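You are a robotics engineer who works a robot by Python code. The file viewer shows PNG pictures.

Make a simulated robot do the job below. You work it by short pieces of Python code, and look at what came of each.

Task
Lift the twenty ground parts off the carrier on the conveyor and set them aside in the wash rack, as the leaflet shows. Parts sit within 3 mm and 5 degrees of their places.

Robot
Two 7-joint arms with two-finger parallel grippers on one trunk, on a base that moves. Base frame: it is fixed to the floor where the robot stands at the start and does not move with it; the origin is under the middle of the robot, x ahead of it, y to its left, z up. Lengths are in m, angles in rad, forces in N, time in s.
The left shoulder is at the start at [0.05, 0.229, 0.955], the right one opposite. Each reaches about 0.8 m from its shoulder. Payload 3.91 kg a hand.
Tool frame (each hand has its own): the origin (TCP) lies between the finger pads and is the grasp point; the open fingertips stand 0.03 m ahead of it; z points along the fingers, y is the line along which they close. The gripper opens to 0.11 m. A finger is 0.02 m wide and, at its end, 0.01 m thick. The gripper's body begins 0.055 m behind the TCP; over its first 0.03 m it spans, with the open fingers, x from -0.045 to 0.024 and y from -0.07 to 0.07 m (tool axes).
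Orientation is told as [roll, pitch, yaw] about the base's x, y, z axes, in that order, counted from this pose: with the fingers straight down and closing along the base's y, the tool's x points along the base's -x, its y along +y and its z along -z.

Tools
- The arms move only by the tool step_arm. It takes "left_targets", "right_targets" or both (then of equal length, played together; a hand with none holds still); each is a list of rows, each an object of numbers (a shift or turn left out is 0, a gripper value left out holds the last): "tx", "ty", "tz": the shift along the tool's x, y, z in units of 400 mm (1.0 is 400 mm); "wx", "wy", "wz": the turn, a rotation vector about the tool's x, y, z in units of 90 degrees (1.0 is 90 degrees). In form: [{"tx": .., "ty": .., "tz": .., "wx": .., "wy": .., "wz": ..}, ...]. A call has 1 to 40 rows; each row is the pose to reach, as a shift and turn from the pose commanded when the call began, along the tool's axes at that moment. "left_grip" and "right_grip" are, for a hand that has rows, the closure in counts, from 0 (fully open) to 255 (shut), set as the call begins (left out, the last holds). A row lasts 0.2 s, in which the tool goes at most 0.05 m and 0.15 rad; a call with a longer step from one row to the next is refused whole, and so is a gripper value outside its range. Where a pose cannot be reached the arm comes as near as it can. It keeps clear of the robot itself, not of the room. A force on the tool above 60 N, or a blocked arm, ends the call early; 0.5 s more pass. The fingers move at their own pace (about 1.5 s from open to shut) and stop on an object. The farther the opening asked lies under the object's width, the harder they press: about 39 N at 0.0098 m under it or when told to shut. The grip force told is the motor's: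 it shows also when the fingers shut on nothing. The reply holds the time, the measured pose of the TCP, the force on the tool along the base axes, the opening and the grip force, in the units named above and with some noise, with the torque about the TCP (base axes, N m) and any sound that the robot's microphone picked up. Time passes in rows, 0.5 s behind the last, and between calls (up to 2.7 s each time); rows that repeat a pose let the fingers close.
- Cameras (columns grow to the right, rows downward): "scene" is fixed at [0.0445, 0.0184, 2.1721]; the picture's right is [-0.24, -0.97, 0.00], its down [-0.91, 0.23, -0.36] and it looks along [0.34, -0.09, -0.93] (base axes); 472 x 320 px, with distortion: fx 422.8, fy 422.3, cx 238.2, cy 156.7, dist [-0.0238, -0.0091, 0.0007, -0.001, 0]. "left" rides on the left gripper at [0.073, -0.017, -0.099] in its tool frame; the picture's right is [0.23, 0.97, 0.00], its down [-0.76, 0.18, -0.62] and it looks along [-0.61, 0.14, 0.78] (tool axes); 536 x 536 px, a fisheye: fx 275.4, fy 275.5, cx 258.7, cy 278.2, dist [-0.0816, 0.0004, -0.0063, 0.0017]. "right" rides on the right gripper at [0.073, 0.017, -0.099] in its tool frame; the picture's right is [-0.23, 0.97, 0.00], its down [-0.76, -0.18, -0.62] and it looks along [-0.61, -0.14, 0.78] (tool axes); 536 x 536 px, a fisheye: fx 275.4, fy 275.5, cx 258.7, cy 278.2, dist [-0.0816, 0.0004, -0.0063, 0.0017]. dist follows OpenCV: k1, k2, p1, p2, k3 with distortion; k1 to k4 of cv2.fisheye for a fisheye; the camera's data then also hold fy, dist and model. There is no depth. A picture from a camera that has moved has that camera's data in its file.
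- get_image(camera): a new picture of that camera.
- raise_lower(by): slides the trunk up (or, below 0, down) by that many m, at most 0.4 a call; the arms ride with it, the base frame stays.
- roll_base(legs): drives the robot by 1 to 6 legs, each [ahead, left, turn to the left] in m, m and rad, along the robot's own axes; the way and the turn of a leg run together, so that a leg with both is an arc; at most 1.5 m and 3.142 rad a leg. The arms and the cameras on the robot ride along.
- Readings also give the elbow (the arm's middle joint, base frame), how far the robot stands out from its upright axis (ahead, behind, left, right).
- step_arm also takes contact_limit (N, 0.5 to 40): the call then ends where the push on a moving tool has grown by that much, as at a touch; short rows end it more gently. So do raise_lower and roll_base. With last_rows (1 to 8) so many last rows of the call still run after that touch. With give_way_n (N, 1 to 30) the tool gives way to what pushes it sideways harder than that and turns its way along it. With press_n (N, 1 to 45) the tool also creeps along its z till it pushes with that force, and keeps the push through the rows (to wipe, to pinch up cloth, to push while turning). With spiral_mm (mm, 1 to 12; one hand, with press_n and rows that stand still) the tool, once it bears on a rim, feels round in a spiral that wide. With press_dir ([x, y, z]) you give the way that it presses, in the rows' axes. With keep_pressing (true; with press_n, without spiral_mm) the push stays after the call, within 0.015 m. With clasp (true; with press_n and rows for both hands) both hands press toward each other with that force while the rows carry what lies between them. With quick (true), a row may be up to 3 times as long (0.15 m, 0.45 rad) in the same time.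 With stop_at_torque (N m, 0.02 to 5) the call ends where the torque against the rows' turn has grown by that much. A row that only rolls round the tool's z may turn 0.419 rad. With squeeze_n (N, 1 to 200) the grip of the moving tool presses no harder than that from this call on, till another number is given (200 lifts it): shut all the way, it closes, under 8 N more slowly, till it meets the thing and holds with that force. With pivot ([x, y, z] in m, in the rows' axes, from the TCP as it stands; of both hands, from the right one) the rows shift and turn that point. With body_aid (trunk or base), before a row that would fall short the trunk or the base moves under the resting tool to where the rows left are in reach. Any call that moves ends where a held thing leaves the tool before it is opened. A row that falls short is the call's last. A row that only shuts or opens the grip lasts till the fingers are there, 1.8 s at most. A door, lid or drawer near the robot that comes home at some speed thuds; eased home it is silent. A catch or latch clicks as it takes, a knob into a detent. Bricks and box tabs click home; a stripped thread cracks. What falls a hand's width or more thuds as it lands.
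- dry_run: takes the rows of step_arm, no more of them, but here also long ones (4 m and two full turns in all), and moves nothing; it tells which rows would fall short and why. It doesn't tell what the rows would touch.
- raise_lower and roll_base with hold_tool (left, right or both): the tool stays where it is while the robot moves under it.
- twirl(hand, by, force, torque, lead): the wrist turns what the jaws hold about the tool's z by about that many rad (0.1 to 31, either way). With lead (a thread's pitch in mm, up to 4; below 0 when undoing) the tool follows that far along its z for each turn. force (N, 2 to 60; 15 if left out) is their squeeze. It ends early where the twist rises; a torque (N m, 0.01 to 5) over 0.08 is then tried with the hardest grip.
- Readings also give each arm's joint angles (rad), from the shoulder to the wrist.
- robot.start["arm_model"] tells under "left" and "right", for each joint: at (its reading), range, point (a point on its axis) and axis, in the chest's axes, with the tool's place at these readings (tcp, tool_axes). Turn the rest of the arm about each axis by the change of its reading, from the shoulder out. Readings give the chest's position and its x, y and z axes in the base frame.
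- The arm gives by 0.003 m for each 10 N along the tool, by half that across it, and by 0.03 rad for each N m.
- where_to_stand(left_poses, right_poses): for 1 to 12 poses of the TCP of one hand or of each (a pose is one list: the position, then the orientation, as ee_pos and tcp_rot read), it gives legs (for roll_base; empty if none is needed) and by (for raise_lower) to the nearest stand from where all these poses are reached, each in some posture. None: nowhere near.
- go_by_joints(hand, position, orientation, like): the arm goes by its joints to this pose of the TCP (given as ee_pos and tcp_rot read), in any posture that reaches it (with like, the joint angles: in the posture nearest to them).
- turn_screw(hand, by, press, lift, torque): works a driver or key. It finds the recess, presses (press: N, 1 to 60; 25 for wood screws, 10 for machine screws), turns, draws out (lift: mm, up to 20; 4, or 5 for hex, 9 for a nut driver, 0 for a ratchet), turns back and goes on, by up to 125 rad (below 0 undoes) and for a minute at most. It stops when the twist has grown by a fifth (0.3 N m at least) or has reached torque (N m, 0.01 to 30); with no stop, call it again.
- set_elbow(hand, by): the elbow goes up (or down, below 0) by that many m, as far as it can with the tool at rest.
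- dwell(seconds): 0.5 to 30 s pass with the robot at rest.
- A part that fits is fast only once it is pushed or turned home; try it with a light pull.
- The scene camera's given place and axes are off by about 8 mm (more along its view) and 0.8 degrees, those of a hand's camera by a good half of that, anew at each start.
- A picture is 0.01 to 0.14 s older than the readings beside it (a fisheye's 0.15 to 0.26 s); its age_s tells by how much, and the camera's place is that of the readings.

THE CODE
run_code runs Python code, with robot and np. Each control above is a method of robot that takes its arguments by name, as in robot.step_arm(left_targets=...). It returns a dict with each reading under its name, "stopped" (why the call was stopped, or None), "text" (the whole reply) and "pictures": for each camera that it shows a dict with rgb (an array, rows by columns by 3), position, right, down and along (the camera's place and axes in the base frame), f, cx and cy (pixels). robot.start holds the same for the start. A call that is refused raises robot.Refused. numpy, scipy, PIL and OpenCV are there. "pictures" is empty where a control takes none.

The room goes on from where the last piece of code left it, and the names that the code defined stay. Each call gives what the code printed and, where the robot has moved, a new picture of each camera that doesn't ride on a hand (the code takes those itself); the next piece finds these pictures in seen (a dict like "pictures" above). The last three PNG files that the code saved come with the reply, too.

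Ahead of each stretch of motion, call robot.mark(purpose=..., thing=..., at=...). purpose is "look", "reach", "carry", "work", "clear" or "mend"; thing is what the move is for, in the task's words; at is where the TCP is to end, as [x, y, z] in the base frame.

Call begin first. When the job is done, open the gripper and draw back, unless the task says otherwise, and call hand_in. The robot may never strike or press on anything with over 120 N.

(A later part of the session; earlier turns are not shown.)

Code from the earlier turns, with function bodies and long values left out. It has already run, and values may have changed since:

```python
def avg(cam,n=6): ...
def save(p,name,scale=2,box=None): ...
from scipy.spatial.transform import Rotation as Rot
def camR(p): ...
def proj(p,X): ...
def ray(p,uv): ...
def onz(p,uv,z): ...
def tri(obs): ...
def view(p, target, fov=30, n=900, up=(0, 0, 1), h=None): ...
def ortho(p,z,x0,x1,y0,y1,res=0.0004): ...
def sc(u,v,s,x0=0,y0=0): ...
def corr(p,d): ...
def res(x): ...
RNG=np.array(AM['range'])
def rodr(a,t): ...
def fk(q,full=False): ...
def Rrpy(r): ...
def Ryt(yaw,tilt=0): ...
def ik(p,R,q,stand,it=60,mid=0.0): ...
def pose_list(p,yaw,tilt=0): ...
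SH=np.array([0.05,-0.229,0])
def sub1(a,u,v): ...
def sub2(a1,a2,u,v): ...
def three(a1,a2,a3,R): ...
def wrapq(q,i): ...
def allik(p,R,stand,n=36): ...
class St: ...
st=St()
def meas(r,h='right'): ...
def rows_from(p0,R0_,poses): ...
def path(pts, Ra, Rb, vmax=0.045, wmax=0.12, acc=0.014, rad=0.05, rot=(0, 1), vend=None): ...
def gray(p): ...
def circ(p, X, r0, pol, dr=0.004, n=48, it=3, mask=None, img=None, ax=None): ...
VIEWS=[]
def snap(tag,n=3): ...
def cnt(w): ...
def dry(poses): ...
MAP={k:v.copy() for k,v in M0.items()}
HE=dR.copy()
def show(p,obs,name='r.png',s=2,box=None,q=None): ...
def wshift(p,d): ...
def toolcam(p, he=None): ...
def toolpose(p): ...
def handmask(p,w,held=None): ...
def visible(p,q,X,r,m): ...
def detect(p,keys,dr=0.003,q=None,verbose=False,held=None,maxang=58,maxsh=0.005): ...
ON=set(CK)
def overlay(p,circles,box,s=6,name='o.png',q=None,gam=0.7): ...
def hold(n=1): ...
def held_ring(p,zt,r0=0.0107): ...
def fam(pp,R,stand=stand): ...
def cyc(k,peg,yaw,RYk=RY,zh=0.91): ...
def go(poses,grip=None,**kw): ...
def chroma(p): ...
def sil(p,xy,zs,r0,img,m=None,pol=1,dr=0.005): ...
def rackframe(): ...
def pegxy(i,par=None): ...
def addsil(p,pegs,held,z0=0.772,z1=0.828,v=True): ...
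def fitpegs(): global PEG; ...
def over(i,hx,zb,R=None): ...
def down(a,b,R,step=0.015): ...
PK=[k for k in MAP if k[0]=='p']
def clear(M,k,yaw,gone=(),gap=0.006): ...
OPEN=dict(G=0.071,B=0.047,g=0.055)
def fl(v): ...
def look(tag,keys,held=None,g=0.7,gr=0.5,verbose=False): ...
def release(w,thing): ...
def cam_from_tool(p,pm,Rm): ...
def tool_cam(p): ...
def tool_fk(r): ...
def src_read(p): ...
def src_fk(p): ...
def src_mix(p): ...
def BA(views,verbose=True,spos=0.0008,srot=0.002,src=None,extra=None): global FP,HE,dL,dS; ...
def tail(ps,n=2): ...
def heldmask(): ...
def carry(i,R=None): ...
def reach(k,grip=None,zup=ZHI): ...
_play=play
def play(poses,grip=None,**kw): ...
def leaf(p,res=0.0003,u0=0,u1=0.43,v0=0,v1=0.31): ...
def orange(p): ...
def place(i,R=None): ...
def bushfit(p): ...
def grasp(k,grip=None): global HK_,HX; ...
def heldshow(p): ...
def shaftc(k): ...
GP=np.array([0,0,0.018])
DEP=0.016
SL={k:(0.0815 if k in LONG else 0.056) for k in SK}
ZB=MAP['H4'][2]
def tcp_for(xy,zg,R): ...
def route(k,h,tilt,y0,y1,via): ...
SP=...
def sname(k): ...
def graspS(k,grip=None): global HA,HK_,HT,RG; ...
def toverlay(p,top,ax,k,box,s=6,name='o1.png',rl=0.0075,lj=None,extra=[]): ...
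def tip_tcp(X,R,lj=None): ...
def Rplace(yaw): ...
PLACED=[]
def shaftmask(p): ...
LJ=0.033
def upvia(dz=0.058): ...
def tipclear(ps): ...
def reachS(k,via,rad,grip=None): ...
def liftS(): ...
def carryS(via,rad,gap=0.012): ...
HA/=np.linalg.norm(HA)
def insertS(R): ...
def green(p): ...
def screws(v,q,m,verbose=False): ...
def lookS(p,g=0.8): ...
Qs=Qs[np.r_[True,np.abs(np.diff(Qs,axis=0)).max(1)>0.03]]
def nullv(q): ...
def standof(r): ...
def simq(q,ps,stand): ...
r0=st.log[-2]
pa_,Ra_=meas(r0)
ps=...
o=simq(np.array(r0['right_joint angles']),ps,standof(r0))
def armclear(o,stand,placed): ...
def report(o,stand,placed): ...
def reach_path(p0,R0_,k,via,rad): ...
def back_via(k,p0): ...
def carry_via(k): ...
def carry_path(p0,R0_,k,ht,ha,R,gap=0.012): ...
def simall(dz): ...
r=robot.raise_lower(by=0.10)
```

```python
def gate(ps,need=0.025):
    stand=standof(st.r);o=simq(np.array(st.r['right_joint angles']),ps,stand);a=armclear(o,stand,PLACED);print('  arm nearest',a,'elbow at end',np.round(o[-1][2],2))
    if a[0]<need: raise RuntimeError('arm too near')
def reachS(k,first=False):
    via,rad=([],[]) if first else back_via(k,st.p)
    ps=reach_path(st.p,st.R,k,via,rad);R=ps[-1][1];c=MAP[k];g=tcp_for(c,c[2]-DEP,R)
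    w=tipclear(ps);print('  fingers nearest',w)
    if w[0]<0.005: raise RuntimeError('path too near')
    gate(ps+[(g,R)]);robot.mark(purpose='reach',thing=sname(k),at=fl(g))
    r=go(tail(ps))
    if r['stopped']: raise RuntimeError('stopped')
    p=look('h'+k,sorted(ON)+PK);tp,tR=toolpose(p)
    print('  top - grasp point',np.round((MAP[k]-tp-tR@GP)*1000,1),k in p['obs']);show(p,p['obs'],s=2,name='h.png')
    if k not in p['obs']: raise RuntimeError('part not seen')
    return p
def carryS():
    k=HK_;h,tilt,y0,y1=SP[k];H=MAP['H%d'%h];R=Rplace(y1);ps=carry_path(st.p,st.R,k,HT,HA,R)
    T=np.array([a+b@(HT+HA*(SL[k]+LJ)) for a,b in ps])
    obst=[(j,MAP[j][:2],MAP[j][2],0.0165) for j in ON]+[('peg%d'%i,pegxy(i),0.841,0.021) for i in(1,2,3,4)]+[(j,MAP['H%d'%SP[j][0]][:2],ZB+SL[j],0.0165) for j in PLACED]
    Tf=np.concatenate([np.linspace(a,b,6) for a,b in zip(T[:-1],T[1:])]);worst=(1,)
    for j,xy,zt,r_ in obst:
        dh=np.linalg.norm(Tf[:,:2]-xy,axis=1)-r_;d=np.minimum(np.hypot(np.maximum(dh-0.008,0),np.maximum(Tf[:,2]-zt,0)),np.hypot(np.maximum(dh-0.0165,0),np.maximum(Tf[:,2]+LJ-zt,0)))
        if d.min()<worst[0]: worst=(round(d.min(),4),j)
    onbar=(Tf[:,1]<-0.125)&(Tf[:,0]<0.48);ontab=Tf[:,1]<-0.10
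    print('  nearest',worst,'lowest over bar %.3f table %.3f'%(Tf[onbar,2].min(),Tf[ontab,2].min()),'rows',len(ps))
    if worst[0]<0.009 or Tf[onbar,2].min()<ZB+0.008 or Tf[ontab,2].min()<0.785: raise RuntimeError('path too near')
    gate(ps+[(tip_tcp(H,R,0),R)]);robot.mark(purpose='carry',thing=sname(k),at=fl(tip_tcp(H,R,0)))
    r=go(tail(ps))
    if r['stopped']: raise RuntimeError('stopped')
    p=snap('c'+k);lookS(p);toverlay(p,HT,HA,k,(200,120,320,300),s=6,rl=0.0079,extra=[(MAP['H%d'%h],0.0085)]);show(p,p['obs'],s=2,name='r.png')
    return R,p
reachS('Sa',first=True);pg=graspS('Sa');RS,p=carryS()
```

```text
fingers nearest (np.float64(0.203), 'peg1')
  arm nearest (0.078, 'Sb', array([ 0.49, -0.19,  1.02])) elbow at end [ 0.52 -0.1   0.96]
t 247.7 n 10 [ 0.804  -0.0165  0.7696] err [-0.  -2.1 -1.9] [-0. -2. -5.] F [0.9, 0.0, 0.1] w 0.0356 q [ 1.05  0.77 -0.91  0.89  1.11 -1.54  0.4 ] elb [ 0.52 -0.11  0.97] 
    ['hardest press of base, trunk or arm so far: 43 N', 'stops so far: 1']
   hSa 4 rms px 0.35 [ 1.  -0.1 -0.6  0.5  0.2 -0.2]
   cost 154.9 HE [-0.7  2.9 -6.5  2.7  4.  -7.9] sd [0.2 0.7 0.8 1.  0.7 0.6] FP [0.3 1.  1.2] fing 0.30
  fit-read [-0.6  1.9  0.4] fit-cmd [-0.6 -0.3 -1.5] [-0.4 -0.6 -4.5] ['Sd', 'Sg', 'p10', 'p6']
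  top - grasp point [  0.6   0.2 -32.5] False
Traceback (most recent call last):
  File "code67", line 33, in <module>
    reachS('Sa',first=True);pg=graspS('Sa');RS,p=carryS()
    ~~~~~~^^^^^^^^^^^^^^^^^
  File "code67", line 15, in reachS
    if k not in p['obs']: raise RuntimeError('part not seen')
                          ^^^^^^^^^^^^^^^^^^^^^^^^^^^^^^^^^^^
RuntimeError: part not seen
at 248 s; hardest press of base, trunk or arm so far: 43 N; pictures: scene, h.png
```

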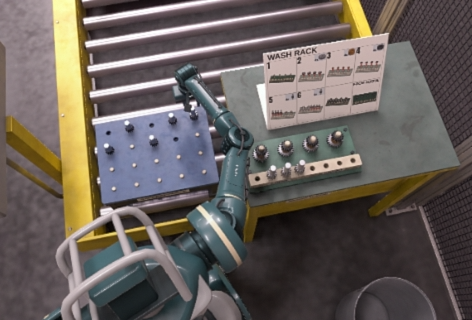

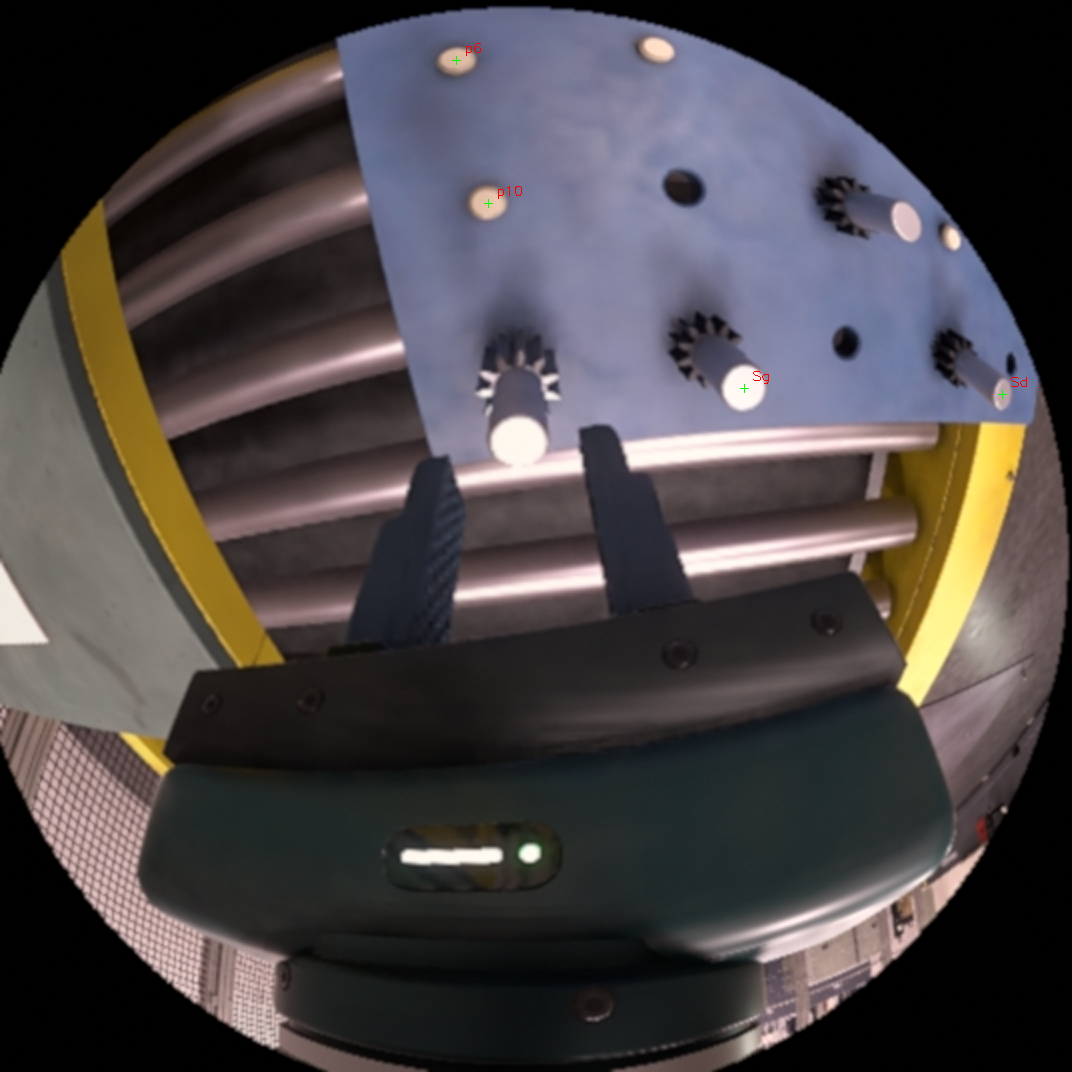

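```python
p=VIEWS[-1];c=circ(p['fit'],MAP['Sa'],0.009,-1,dr=0.003,mask=lambda a:np.cos(a)<0.5);print(c,c['X']-MAP['Sa'])
tp0=toolpose(p)[0];p['obs']['Sa']=c['uv'];BA(VIEWS,verbose=1);st.p=st.p+0.8*(toolpose(p)[0]-tp0)
pg=graspS('Sa');RS,p=carryS()
```

```text
{'X': array([ 0.8036, -0.015 ,  0.7194]), 'r': np.float64(0.00880345329195697), 'rms': np.float64(0.00010554354406294106), 'n': np.float64(0.6666666666666666), 'w': np.float64(8.484012982289311), 'uv': array([258.9035, 220.4438])} [-0.0004 -0.0006  0.    ]
   hSa 5 rms px 0.40 [ 1.2 -0.  -0.4  0.7  0.4 -0.9]
   cost 156.1 HE [-0.6  3.  -6.5  2.8  3.9 -7.9] sd [0.2 0.7 0.8 1.  0.7 0.6] FP [0.3 1.  1.2] fing 0.30
t 249.1 n 5 [ 0.8039 -0.0142  0.7222] err [0.  0.5 0.7] [-0. -0.  3.] F [0.2, -1.1, -0.1] w 0.0356 q [ 1.    0.7  -0.91  0.77  1.09 -1.44  0.34] elb [ 0.52 -0.1   0.96] 
    ['hardest press of base, trunk or arm so far: 43 N', 'stops so far: 1']
t 250.3 n 3 [ 0.8041 -0.0141  0.7222] err [0.2 0.6 0.7] [-0. -0.  3.] F [0.3, -1.0, 0.5] w 0.0194 q [ 1.    0.7  -0.91  0.77  1.09 -1.44  0.34] elb [ 0.52 -0.1   0.96] 
    ['hardest press of base, trunk or arm so far: 43 N', 'stops so far: 1']
   gSa 2 rms px 0.43 [-0.2  0.3  0.1 -0.5  0.2 -0.8]
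   cost 157.2 HE [-0.6  3.  -6.5  2.8  3.9 -7.9] sd [0.2 0.7 0.8 1.  0.7 0.6] FP [0.3 1.  1.2] fing 0.30
  top moved [0.5 0.2 0. ] r 0.0088 rms 0.00009 top in tool [-0.3 -0.   2.2] [-0.0001  0.0014  1.    ] w 0.0194 38.9 [0.01, 0.01, -0.01]
  nearest (np.float64(0.015), 'Sb') lowest over bar 0.814 table 0.814 rows 19
  arm nearest (0.065, 'Sb', array([ 0.47, -0.21,  1.02])) elbow at end [ 0.2  -0.29  1.2 ]
t 254.6 n 21 [ 0.4471 -0.1682  0.9309] err [ 0.9 -2.1  0.5] [ 6. -0.  0.] F [0.2, 0.0, -3.0] w 0.0194 q [ 1.01  2.36 -1.16  2.4   1.84 -1.28  1.26] elb [ 0.18 -0.28  1.2 ] 
    ['hardest press of base, trunk or arm so far: 43 N', 'stops so far: 1']
   cSa 7 rms px 0.28 [ 0.  -0.2 -0.2  0.8  0.4 -1.9]
   cost 159.1 HE [-0.6  3.  -6.5  2.8  3.9 -8. ] sd [0.2 0.7 0.8 1.  0.7 0.6] FP [0.3 1.  1.2] fing 0.30
  fit-read [ 0.1  1.5 -0.2] fit-cmd [ 0.9 -0.6  0.2] [6.1 1.2 1.9] ['p1', 'p10', 'p2', 'p6', 'p7', 'sBL', 'sFL']
  tip - hole [ 0.8  0.1 12.3] axis [-0.0012  0.0061 -1.    ]
at 255 s; hardest press of base, trunk or arm so far: 43 N; pictures: scene, o1.png, r.png
```

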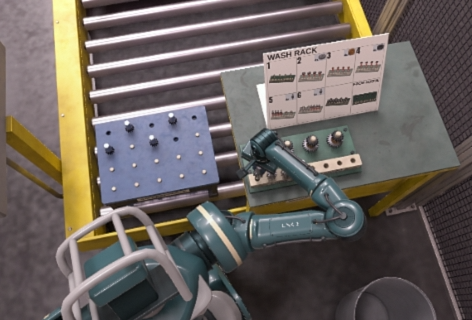

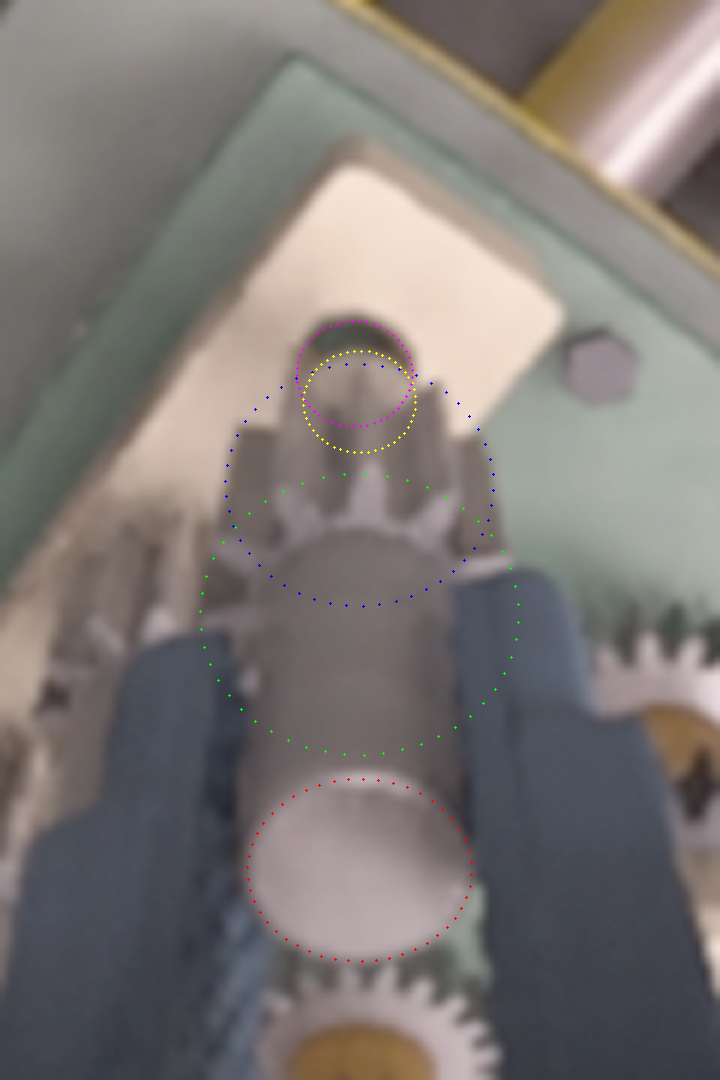

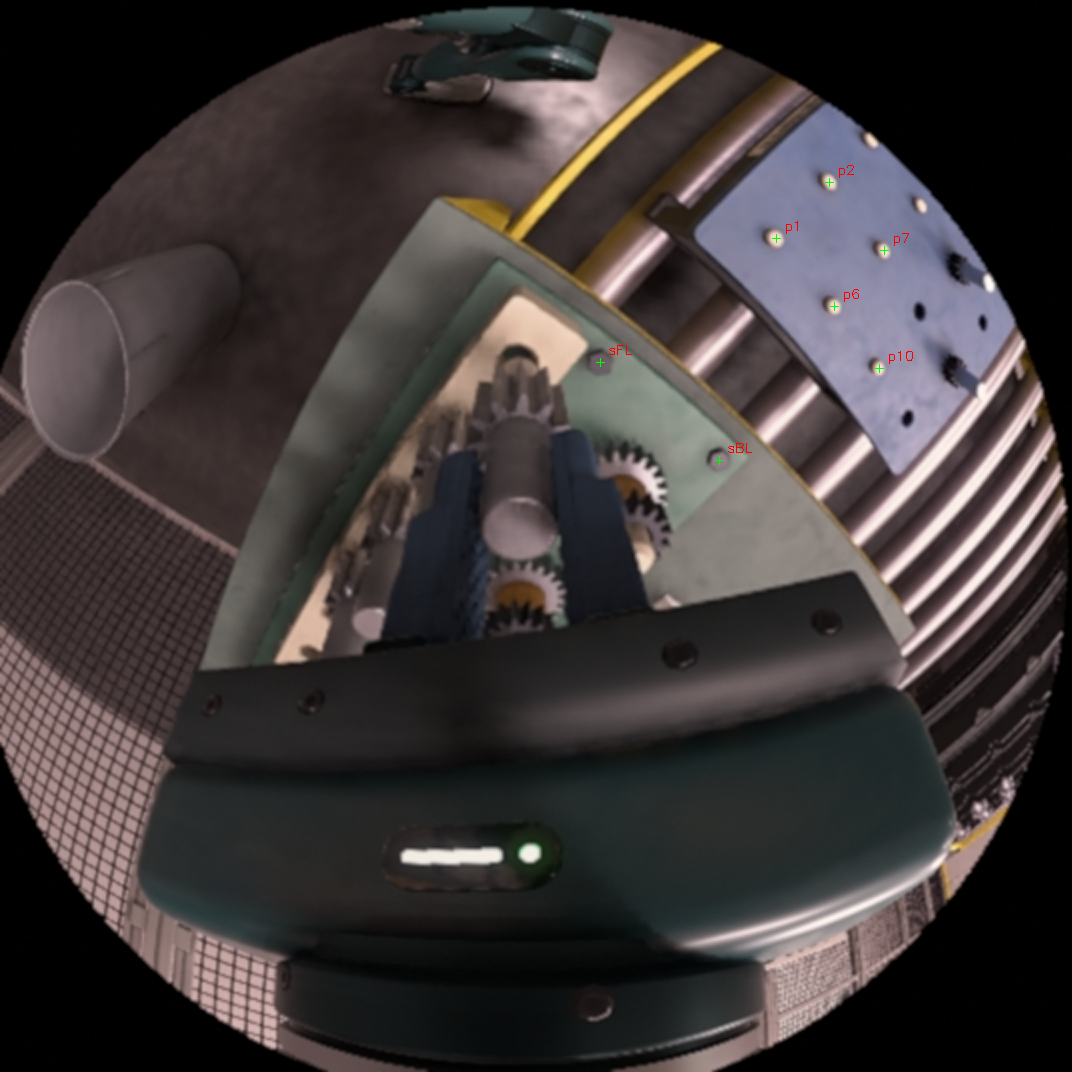

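```python
_p2=play
def play(poses,grip=None,**kw):
    r=_play(poses,grip,quiet=True,**kw);pm,Rm=meas(r)
    print('t',r['time_s'],'n',len(poses),pm,'err',np.round((pm-poses[-1][0])*1000,1),np.round(Rot.from_matrix(Rm@poses[-1][1].T).as_rotvec()*1000),'F',r['right_force'],'w',r['right_width'],'q',np.round(r['right_joint angles'],2),'elb',np.round(r['right_elbow'],2),'STOP '+str(r['stopped']) if r['stopped'] else '')
    ex=[l for l in r['text'].split('\n') if not any(l.startswith(s) for s in('time_s','left_','right_','trunk','robot x','stands out','chest','right joints allow','hardest press of base, trunk or arm so far: 43 N','stops so far: 1'))]
    if ex: print('   ',ex)
    return r
p=insertS(RS)
release(OPEN['S'],sname('Sa'))
reachS('Sd');pg=graspS('Sd');RS,p=carryS()
```

```text
t 256.8 n 5 [ 0.4461 -0.1667  0.887 ] err [-0.1 -0.6  1.2] [-1.  0. -2.] F [-0.1, 0.4, -1.9] w 0.0194 q [ 0.96  2.3  -1.29  2.41  1.7  -1.15  1.32] elb [ 0.2  -0.29  1.2 ] 
  pinion foot - hole [-0.1 -0.6  1.6] dF [-0.3  0.4  1.1] [-0.02, -0.04, 0.03]
t 257.3 n 1 [ 0.4455 -0.1666  0.8879] err [-0.7 -0.5  2.1] [-1.  0. -2.] F [-0.6, 0.3, 0.3] w 0.0355 q [ 0.96  2.3  -1.29  2.41  1.7  -1.15  1.32] elb [ 0.2  -0.29  1.2 ] 
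  fingers nearest (np.float64(0.0074), 'Sa')
  arm nearest (0.044, 'Sa', array([ 0.49, -0.18,  0.99])) elbow at end [0.52 0.06 0.95]
t 261.7 n 21 [0.8157 0.2371 0.7437] err [ 0.8 -0.9 -1.8] [-1.  0. -2.] F [0.3, -0.8, 0.7] w 0.0355 q [ 1.12  0.28 -0.99  0.7   0.87 -1.25  0.34] elb [0.53 0.04 0.96] 
   hSd 4 rms px 0.10 [ 0.1  0.2 -2.1  0.6 -0.5  0.5]
   cost 164.3 HE [-0.6  3.3 -6.9  3.   3.6 -8. ] sd [0.2 0.7 0.8 1.  0.7 0.6] FP [0.3 1.  0.7] fing 0.30
  fit-read [-2.4 -0.2  0.8] fit-cmd [-1.6 -1.1 -1. ] [-3.2  2.2 -1.5] ['Sd', 'Sg', 'Sh', 'p11']
  top - grasp point [  1.7   1.  -32.5] True
t 263.2 n 5 [0.8159 0.2388 0.6979] err [1.  1.  1.9] [ 1.  1. -2.] F [-0.6, 0.0, 0.3] w 0.0355 q [ 1.1   0.18 -0.98  0.46  0.87 -1.11  0.24] elb [0.53 0.07 0.96] 
t 264.3 n 3 [0.8166 0.2381 0.6963] err [1.7 0.3 0.3] [ 1.  1. -2.] F [-0.4, -0.3, -0.9] w 0.0191 q [ 1.1   0.18 -0.98  0.47  0.87 -1.11  0.25] elb [0.52 0.06 0.96] 
   gSd 2 rms px 0.15 [-0.5 -0.5 -0.3  0.3  0.  -0.7]
   cost 165.1 HE [-0.6  3.4 -7.   3.   3.7 -8. ] sd [0.2 0.6 0.8 1.  0.7 0.6] FP [0.3 1.  0.6] fing 0.30
  top moved [ 0.3 -0.5  0. ] r 0.0091 rms 0.00024 top in tool [-4.   0.   1.9] [0.2566 0.0002 0.9665] w 0.0191 38.6 [0.05, 0.01, 0.03]
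  nearest (np.float64(0.0155), 'peg4') lowest over bar 0.814 table 0.814 rows 30
  arm nearest (0.046, 'Sa', array([ 0.5 , -0.17,  0.99])) elbow at end [ 0.17 -0.3   1.15]
t 271.0 n 32 [ 0.4269 -0.5017  0.9036] err [ 3.7 -3.  -0.6] [-2. -4.  1.] F [0.3, 0.3, -2.5] w 0.0191 q [ 1.2   2.37 -1.61  1.45  1.82 -1.05  0.23] elb [ 0.16 -0.29  1.16] 
   cSd 2 rms px 0.07 [-0.2 -0.1 -0.  -0.   0.1 -0.5]
   cost 165.4 HE [-0.6  3.4 -7.1  2.9  3.7 -8.1] sd [0.2 0.6 0.7 1.  0.7 0.6] FP [0.3 1.  0.5] fing 0.30
  fit-read [-0.8  1.3  0.3] fit-cmd [ 2.9 -1.7 -0.3] [-2.4 -2.9  2. ] ['H6', 'H7']
  tip - hole [ 3.2 -2.  11.6] axis [ 0.0029 -0.0024 -1.    ]
at 271 s; hardest press of base, trunk or arm so far: 43 N; pictures: scene, h.png, o1.png, r.png
```

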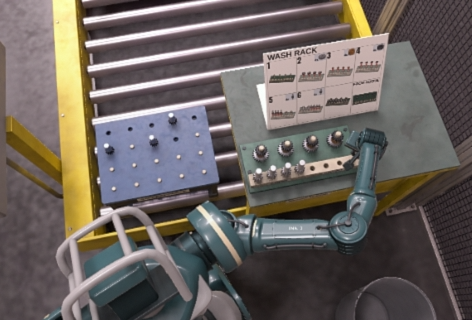

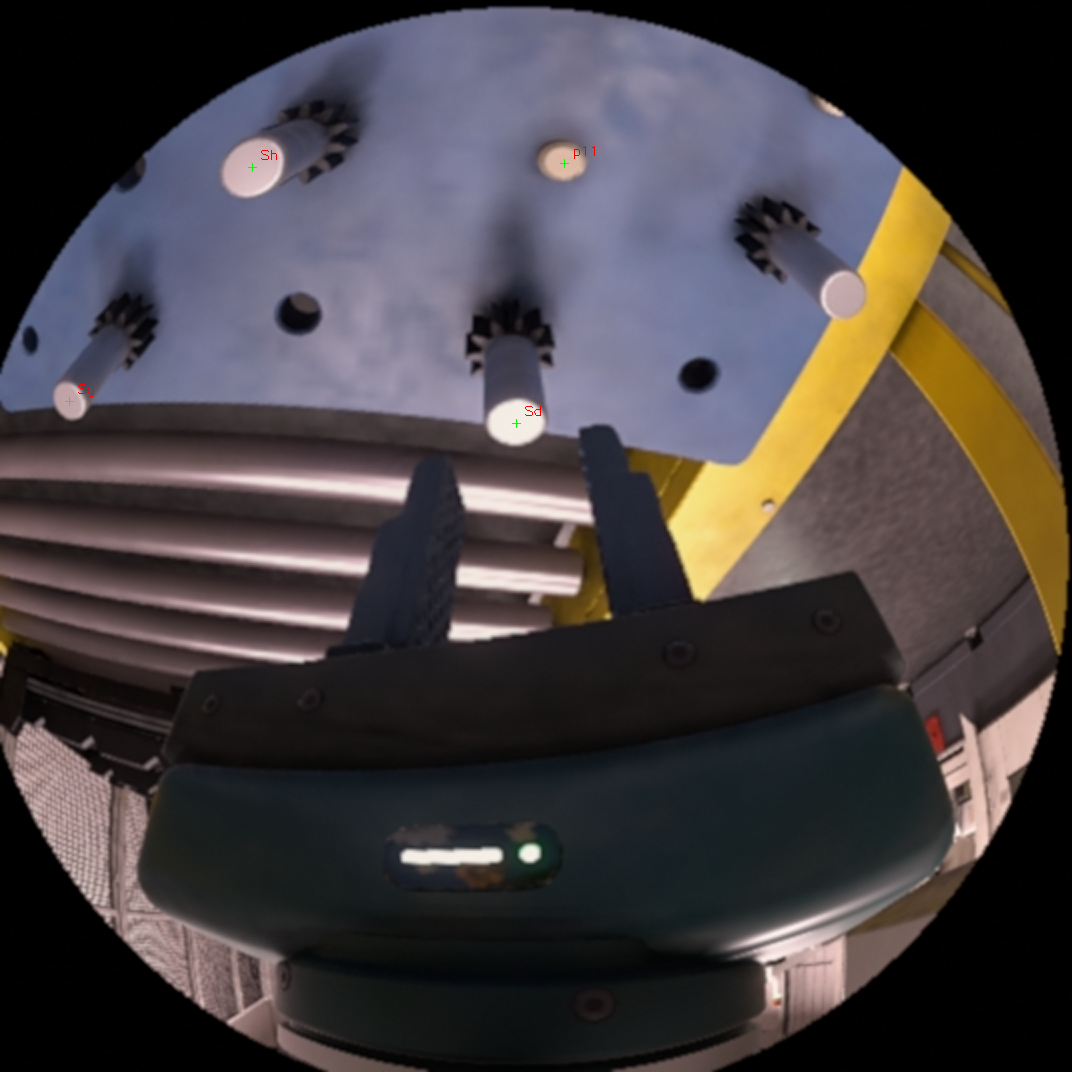

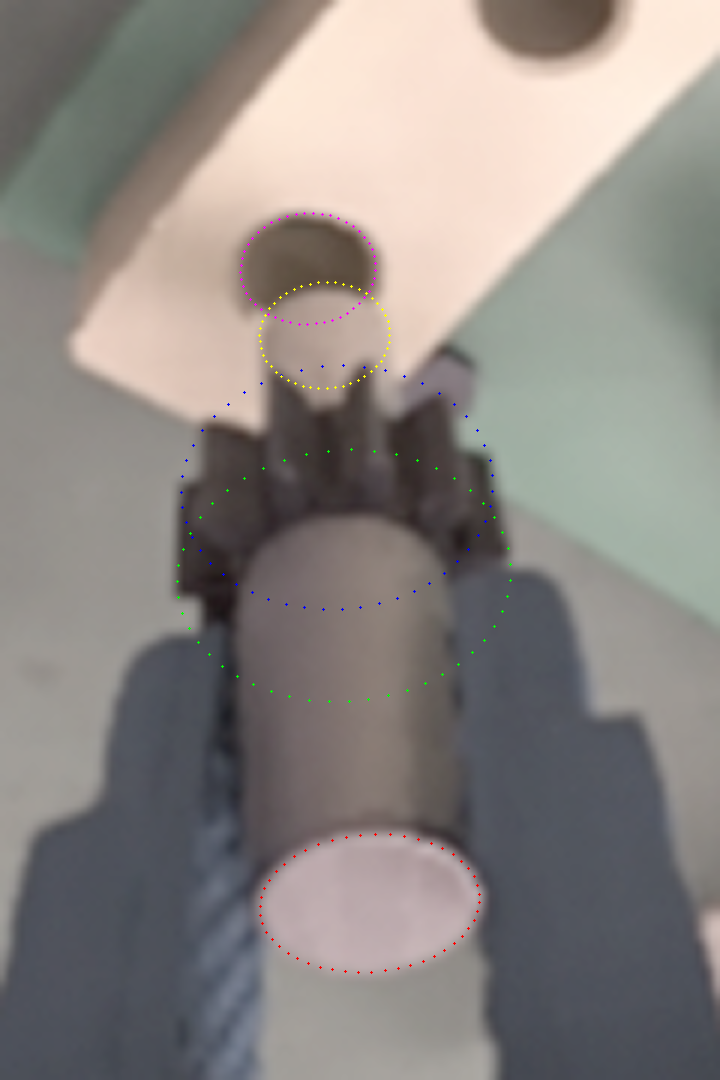

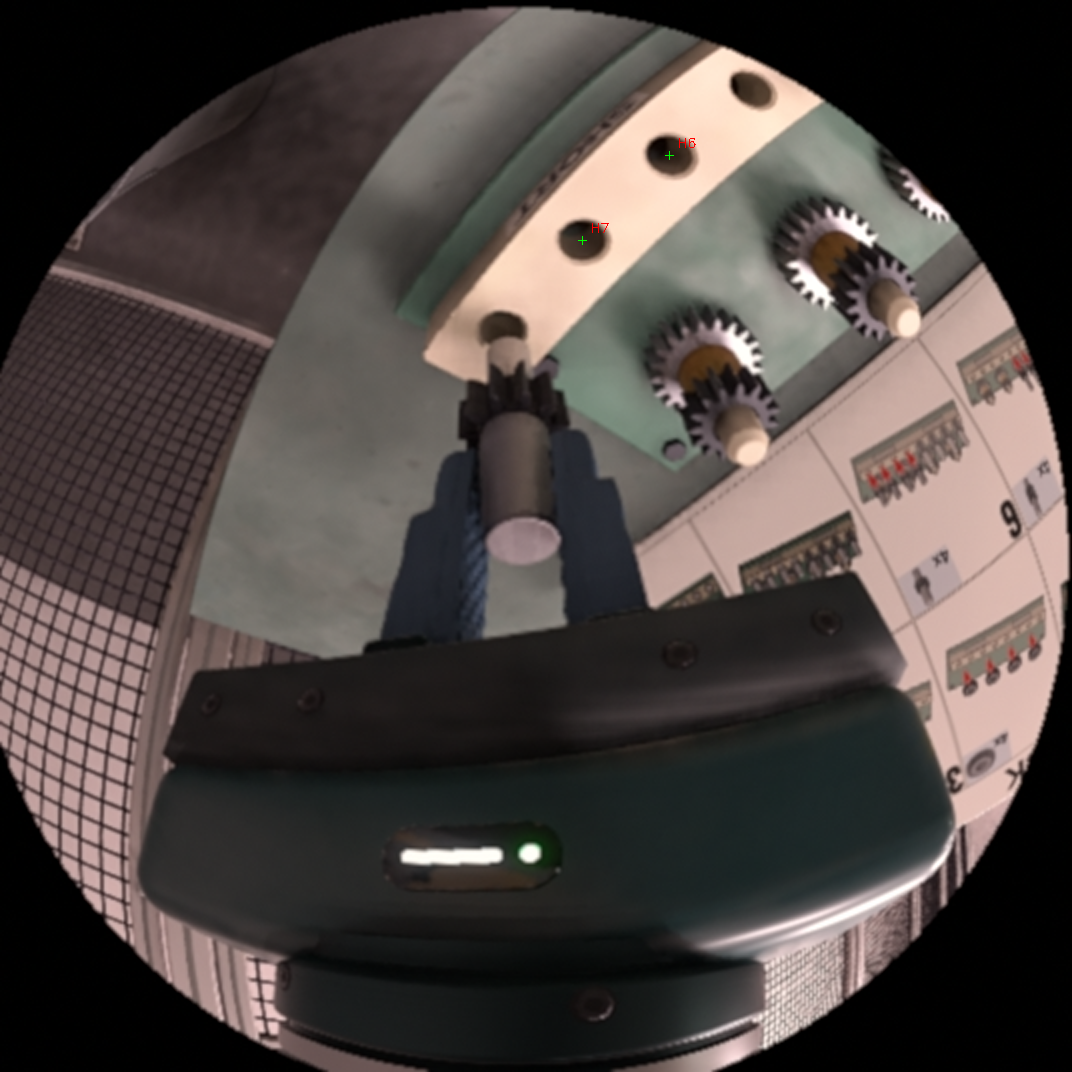

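```python
st.p=st.p+0.12*np.array([0.0029,-0.0017,0])
p=insertS(RS)
```

```text
t 273.1 n 5 [ 0.4232 -0.4996  0.8621] err [-0.  -0.9  2.4] [-6. -1. -1.] F [2.5, -1.3, 0.4] w 0.0191 q [ 1.24  2.35 -1.73  1.46  1.78 -0.96  0.25] elb [ 0.16 -0.3   1.15] 
  pinion foot - hole [ 0.1 -1.3  2.8] dF [ 2.2 -1.6  2.9] [-0.03, -0.11, -0.01]
at 273 s; hardest press of base, trunk or arm so far: 43 N; pictures: scene, d.png
```

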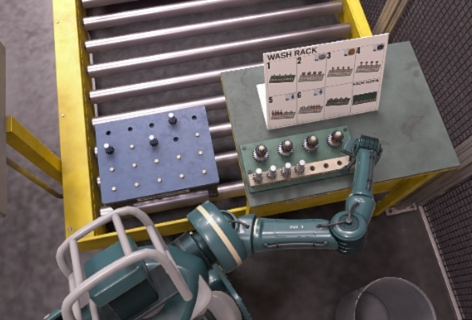

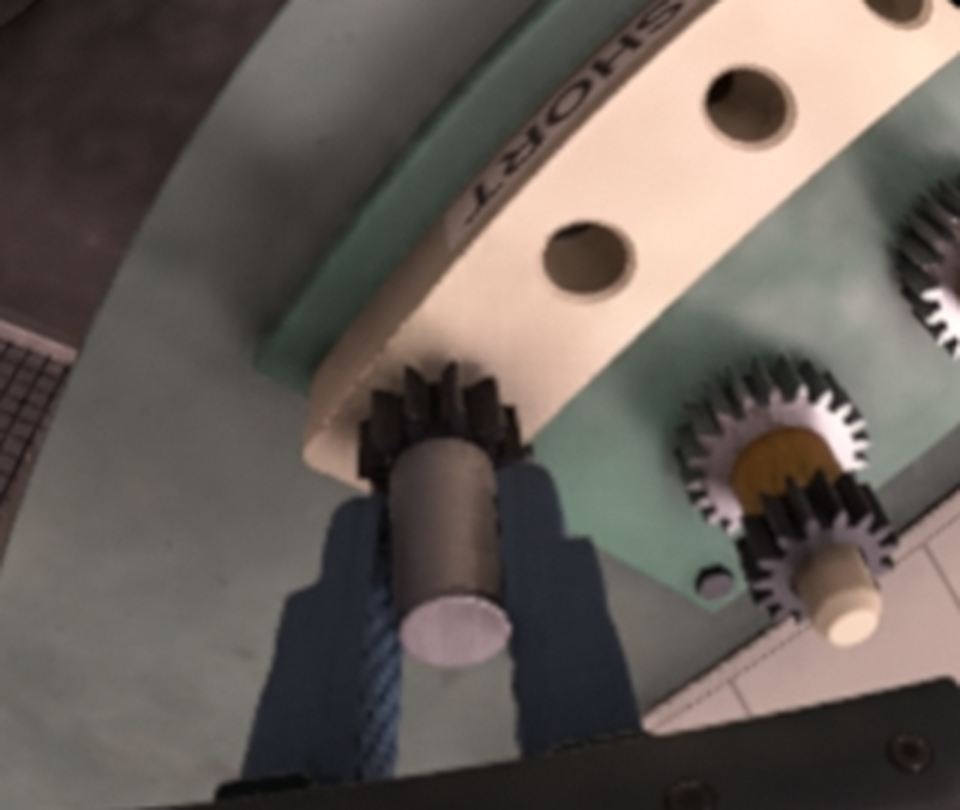

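```python
def reachS(k,first=False):
    via,rad=([],[]) if first else back_via(k,st.p)
    ps=reach_path(st.p,st.R,k,via,rad);R=ps[-1][1];c=MAP[k];g=tcp_for(c,c[2]-DEP,R)
    w=tipclear(ps);print('  fingers nearest',w)
    if w[0]<0.005: raise RuntimeError('path too near')
    gate(ps+[(g,R)]);robot.mark(purpose='reach',thing=sname(k),at=fl(g))
    r=go(tail(ps))
    if r['stopped']: raise RuntimeError('stopped')
    p=snap('h'+k);q=corr(src_mix(p),HE);p['obs']=detect(p,sorted(ON)+PK,q=q,dr=0.0035,maxsh=0.006)
    if k not in p['obs']:
        c=circ(q,MAP[k],0.009,-1,dr=0.0035)
        if c and c['n']>0.6 and c['rms']<0.0005 and abs(c['r']-0.009)<0.0008: p['obs'][k]=c['uv']
    BA(VIEWS,verbose=1);tp,tR=toolpose(p);dp=tp-st.p;dr=Rot.from_matrix(tR@st.R.T).as_rotvec();st.p=st.p+0.8*dp;st.R=Rot.from_rotvec(0.5*dr).as_matrix()@st.R
    print('  top - grasp point',np.round((MAP[k]-tp-tR@GP)*1000,1),sorted(p['obs']));show(p,p['obs'],s=2,name='h.png')
    if k not in p['obs']: raise RuntimeError('part not seen')
    return p
release(OPEN['S'],sname('Sd'))
reachS('Sc');pg=graspS('Sc');RS,p=carryS()
```

```text
t 273.7 n 1 [ 0.4232 -0.4984  0.8615] err [-0.   0.3  1.8] [ 4. -5. -2.] F [-0.2, -0.4, 0.2] w 0.0355 q [ 1.25  2.35 -1.73  1.45  1.79 -0.96  0.24] elb [ 0.16 -0.3   1.14] 
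  fingers nearest (np.float64(0.0083), 'Sd')
  arm nearest (0.044, 'Sa', array([ 0.5 , -0.17,  0.99])) elbow at end [0.51 0.07 0.93]
t 279.8 n 29 [0.7428 0.3259 0.7477] err [ 0.6 -1.   1.4] [ 4.  2. -2.] F [0.1, 0.5, -0.4] w 0.0355 q [ 1.09  0.2  -1.09  0.91  0.86 -1.31  0.48] elb [0.52 0.06 0.95] 
   hSc 4 rms px 0.31 [ 0.6  0.  -0.3  0.3  0.8  0.3]
   cost 166.9 HE [-0.6  3.5 -7.1  3.   3.7 -8. ] sd [0.2 0.6 0.7 1.  0.7 0.6] FP [0.3 1.  0.4] fing 0.30
  top - grasp point [ -0.2  -0.4 -35.5] ['Sc', 'p11', 'p8', 'p9']
t 281.5 n 6 [0.7409 0.3265 0.6971] err [-1.3 -0.3  0.7] [-2.  1. -1.] F [-0.2, -0.1, 0.2] w 0.0355 q [ 1.04  0.15 -1.13  0.77  0.86 -1.19  0.44] elb [0.51 0.07 0.94] 
t 282.6 n 3 [0.7409 0.3265 0.697 ] err [-1.3 -0.3  0.6] [-0.  2. -0.] F [0.2, -0.7, 0.4] w 0.0193 q [ 1.04  0.15 -1.13  0.77  0.86 -1.19  0.44] elb [0.51 0.07 0.94] 
   gSc 3 rms px 0.28 [-0.3 -0.5  0.1  0.3 -0.1 -0.2]
   cost 167.8 HE [-0.6  3.5 -7.2  3.   3.7 -8. ] sd [0.2 0.6 0.7 1.  0.7 0.6] FP [0.3 1.  0.4] fing 0.30
  top moved [-0.1  0.1  0. ] r 0.0090 rms 0.00026 top in tool [-5.8 -0.2  2.4] [0.255  0.0008 0.9669] w 0.0193 38.8 [-0.02, 0.01, -0.01]
  nearest (np.float64(0.015), 'Sd') lowest over bar 0.815 table 0.815 rows 30
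  arm nearest (0.05, 'Sa', array([ 0.5 , -0.17,  1.  ])) elbow at end [ 0.14 -0.29  1.16]
t 289.5 n 32 [ 0.4237 -0.448   0.906 ] err [-1.2  1.2  1.5] [4. 0. 3.] F [-0.1, 1.1, -1.5] w 0.0193 q [ 1.16  2.46 -1.58  1.7   1.76 -1.04  0.4 ] elb [ 0.13 -0.28  1.17] 
   cSc 2 rms px 0.06 [ 0.2  0.1  0.3 -0.2  0.   0.2]
   cost 168.1 HE [-0.6  3.5 -7.2  3.   3.6 -8. ] sd [0.2 0.6 0.7 1.  0.7 0.6] FP [0.3 1.  0.5] fing 0.30
  fit-read [ 0.1  0.5 -0. ] fit-cmd [-1.   1.7  1.5] [2.7 2.4 3.9] ['H5', 'H6']
  tip - hole [-1.2  2.  13.5] axis [-0.0024  0.0027 -1.    ]
at 290 s; hardest press of base, trunk or arm so far: 43 N; pictures: scene, h.png, o1.png, r.png
```

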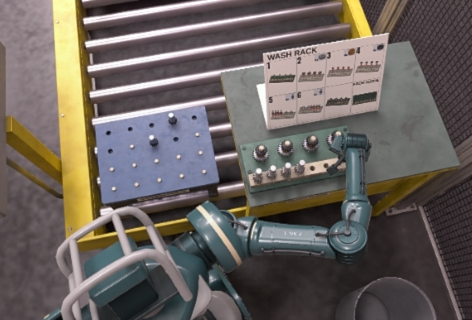

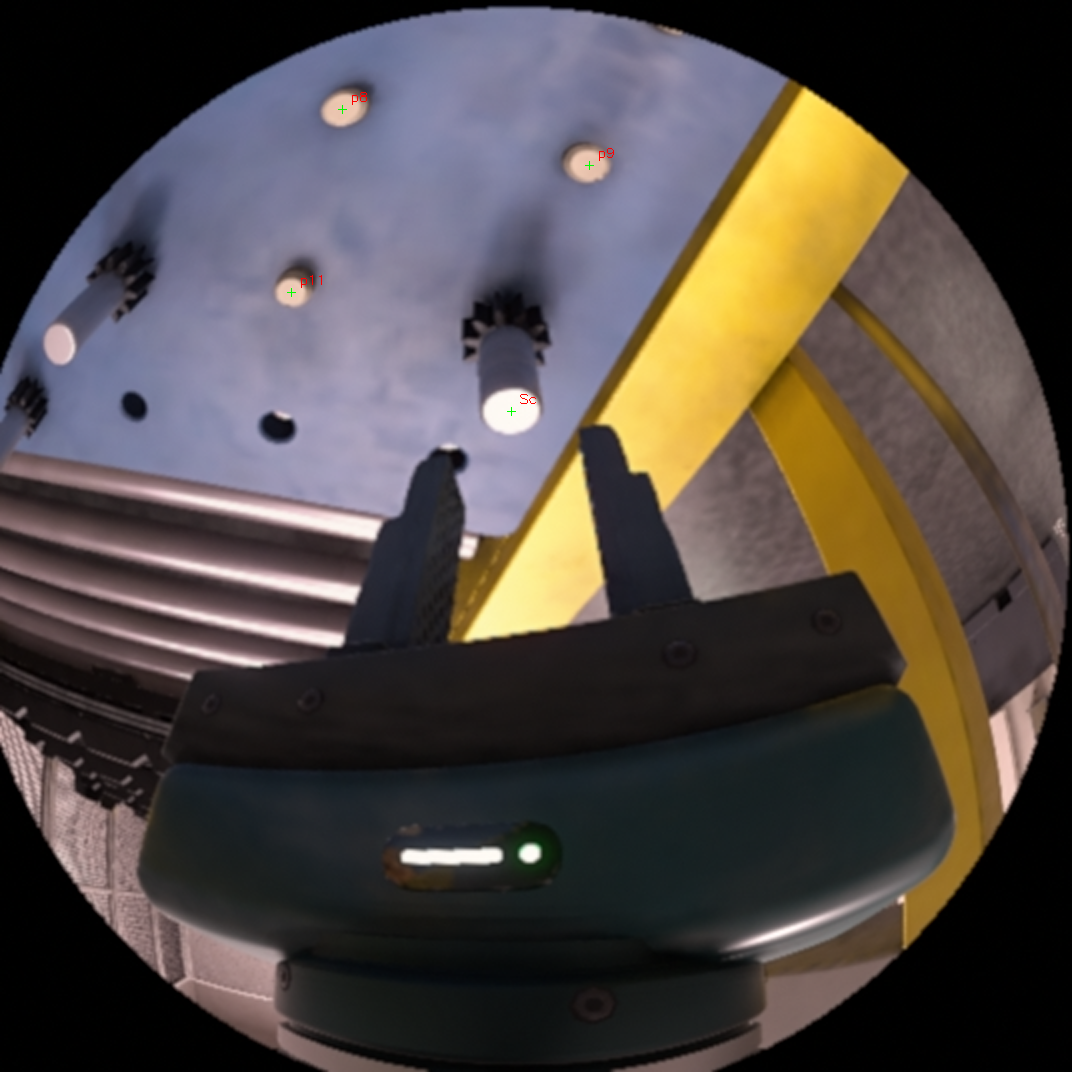

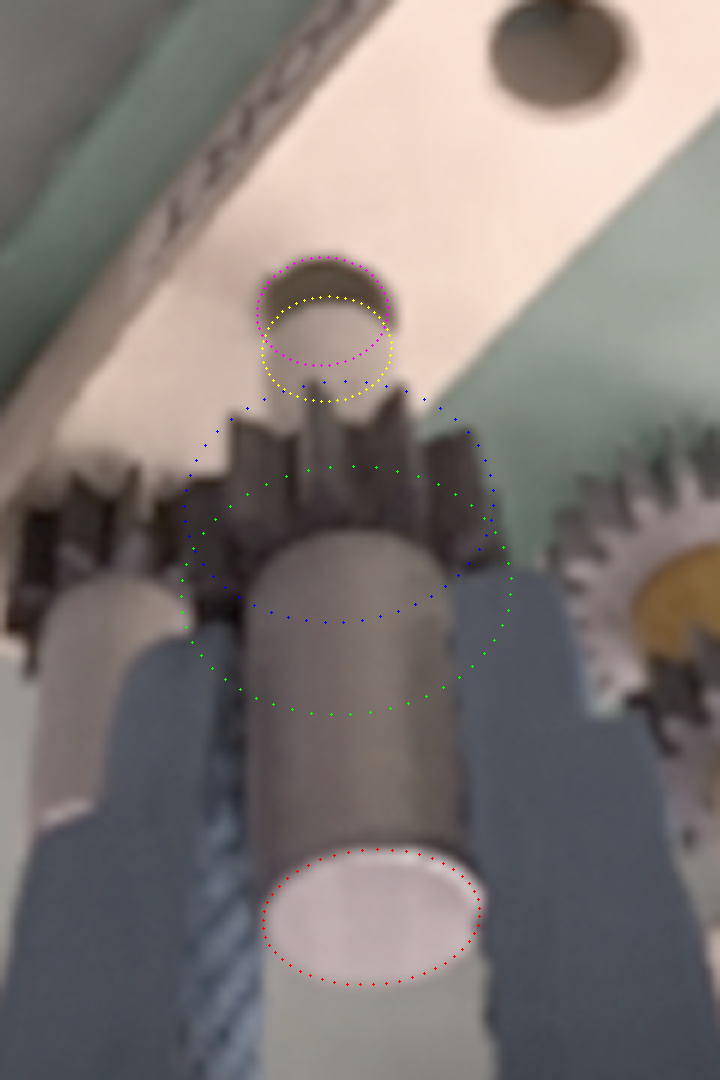

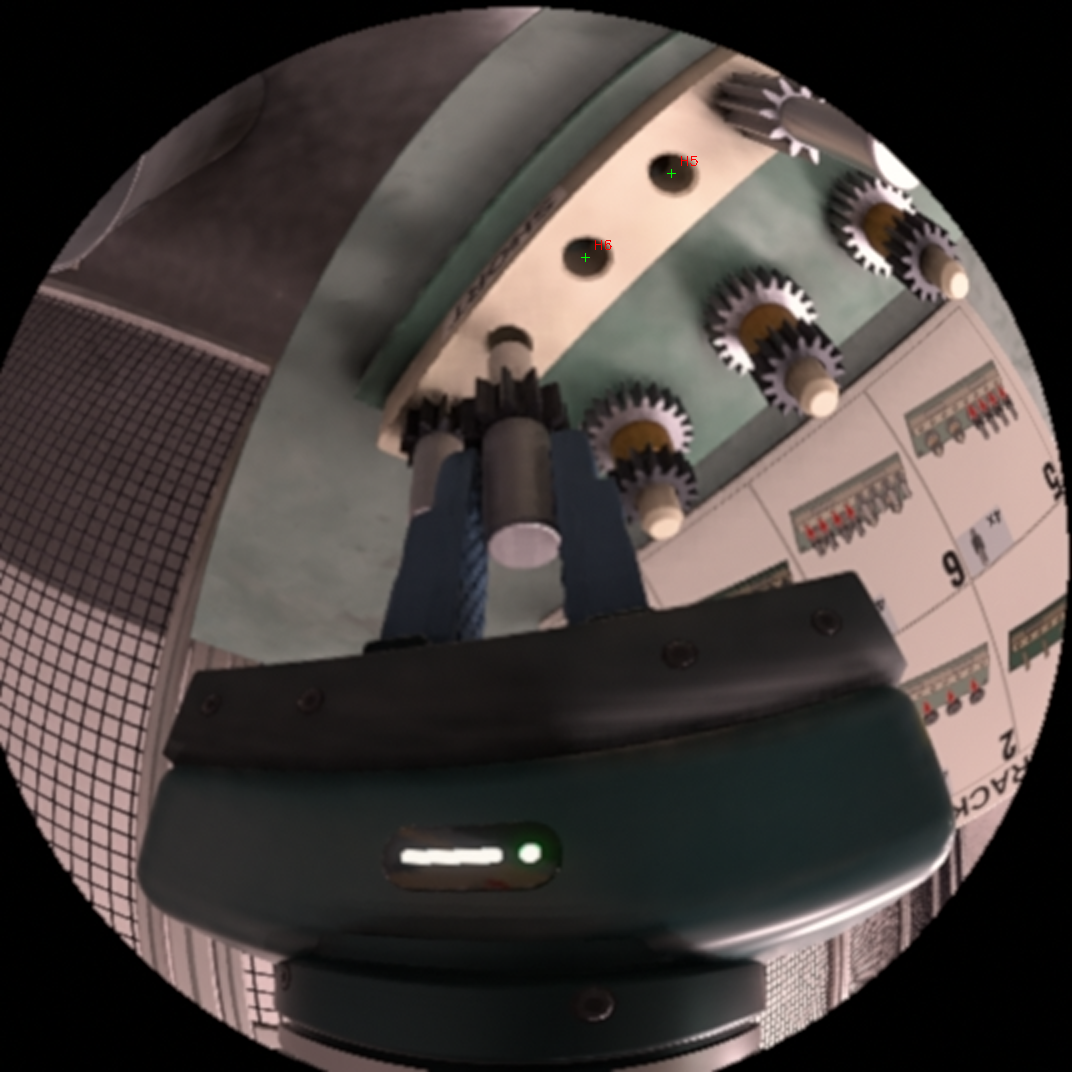

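```python
p=insertS(RS)
release(OPEN['S'],sname('Sc'))
reachS('Sh');pg=graspS('Sh');RS,p=carryS()
```

```text
t 291.7 n 5 [ 0.4254 -0.4485  0.8626] err [0.6 0.7 2.8] [-6. -7. -5.] F [2.7, -1.4, 1.3] w 0.0193 q [ 1.2   2.42 -1.71  1.69  1.7  -0.92  0.44] elb [ 0.14 -0.29  1.16] 
  pinion foot - hole [1.  0.4 3.2] dF [ 2.8 -2.5  2.8] [-0.03, -0.1, 0.01]
t 293.0 n 1 [ 0.4254 -0.4486  0.8626] err [0.6 0.6 2.8] [-5. -8. -4.] F [-0.2, -0.8, 0.5] w 0.035 q [ 1.2   2.42 -1.71  1.69  1.7  -0.92  0.44] elb [ 0.14 -0.29  1.16] 
  fingers nearest (np.float64(0.0075), 'Sc')
  arm nearest (0.045, 'Sa', array([ 0.5 , -0.16,  0.99])) elbow at end [ 0.51 -0.06  0.92]
t 298.2 n 25 [0.7371 0.1565 0.7456] err [ 2.7 -2.5 -1.3] [-10.  -2.  -9.] F [-0.4, -0.4, -0.6] w 0.035 q [ 0.95  0.61 -0.99  1.28  0.97 -1.52  0.65] elb [ 0.52 -0.07  0.94] 
   hSh 8 rms px 0.48 [-0.1  0.8 -0.4 -0.1  0.5 -0.8]
   cost 172.4 HE [-0.6  3.5 -7.2  3.   3.6 -8. ] sd [0.2 0.6 0.7 1.  0.7 0.6] FP [0.3 1.  0.4] fing 0.30
  top - grasp point [ -1.9   2.6 -33.5] ['Sh', 'p10', 'p11', 'p12', 'p6', 'p7', 'p8', 'p9']
t 299.7 n 5 [0.7364 0.1587 0.6955] err [ 2.  -0.3 -1.3] [-0. -3.  0.] F [-0.2, -1.1, 0.5] w 0.035 q [ 0.89  0.57 -1.    1.18  0.94 -1.4   0.61] elb [ 0.51 -0.06  0.92] 
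t 300.8 n 3 [0.7365 0.1591 0.6954] err [ 2.1  0.1 -1.4] [-0. -3.  0.] F [-0.1, 0.8, 0.8] w 0.0192 q [ 0.89  0.57 -1.    1.18  0.94 -1.4   0.61] elb [ 0.51 -0.06  0.92] 
   gSh 6 rms px 0.40 [-0.9 -0.8 -0.5  1.   0.5 -1. ]
   cost 176.1 HE [-0.6  3.5 -7.2  3.   3.7 -8. ] sd [0.2 0.6 0.7 1.  0.7 0.6] FP [0.3 1.  0.4] fing 0.30
  top moved [ 0.4 -0.8  0. ] r 0.0090 rms 0.00039 top in tool [-1.2  0.1 -0. ] [0.1071 0.0009 0.9942] w 0.0192 39.1 [0.04, -0.02, 0.01]
  nearest (np.float64(0.0152), 'Sc') lowest over bar 0.815 table 0.815 rows 26
  arm nearest (0.047, 'Sa', array([ 0.5 , -0.16,  0.99])) elbow at end [ 0.16 -0.29  1.17]
t 306.5 n 28 [ 0.4303 -0.4065  0.9008] err [-0.7 -1.6 -2.7] [ 3. -1.  2.] F [0.2, 0.0, -2.4] w 0.0191 q [ 1.13  2.42 -1.54  1.75  1.8  -1.17  0.48] elb [ 0.15 -0.28  1.17] 
   cSh 1 rms px 0.02 [ 0.2  0.2  0.1 -0.3  0.2  0.2]
   cost 176.2 HE [-0.6  3.5 -7.2  3.   3.7 -8. ] sd [0.2 0.6 0.7 1.  0.7 0.6] FP [0.3 1.  0.4] fing 0.30
  fit-read [ 0.3  0.8 -0.2] fit-cmd [-0.4 -0.7 -2.9] [ 2.4 -0.1  1.4] ['H5']
  tip - hole [-0.3 -0.5  9.1] axis [ 0.0001  0.0024 -1.    ]
at 307 s; hardest press of base, trunk or arm so far: 43 N; pictures: scene, h.png, o1.png, r.png
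```

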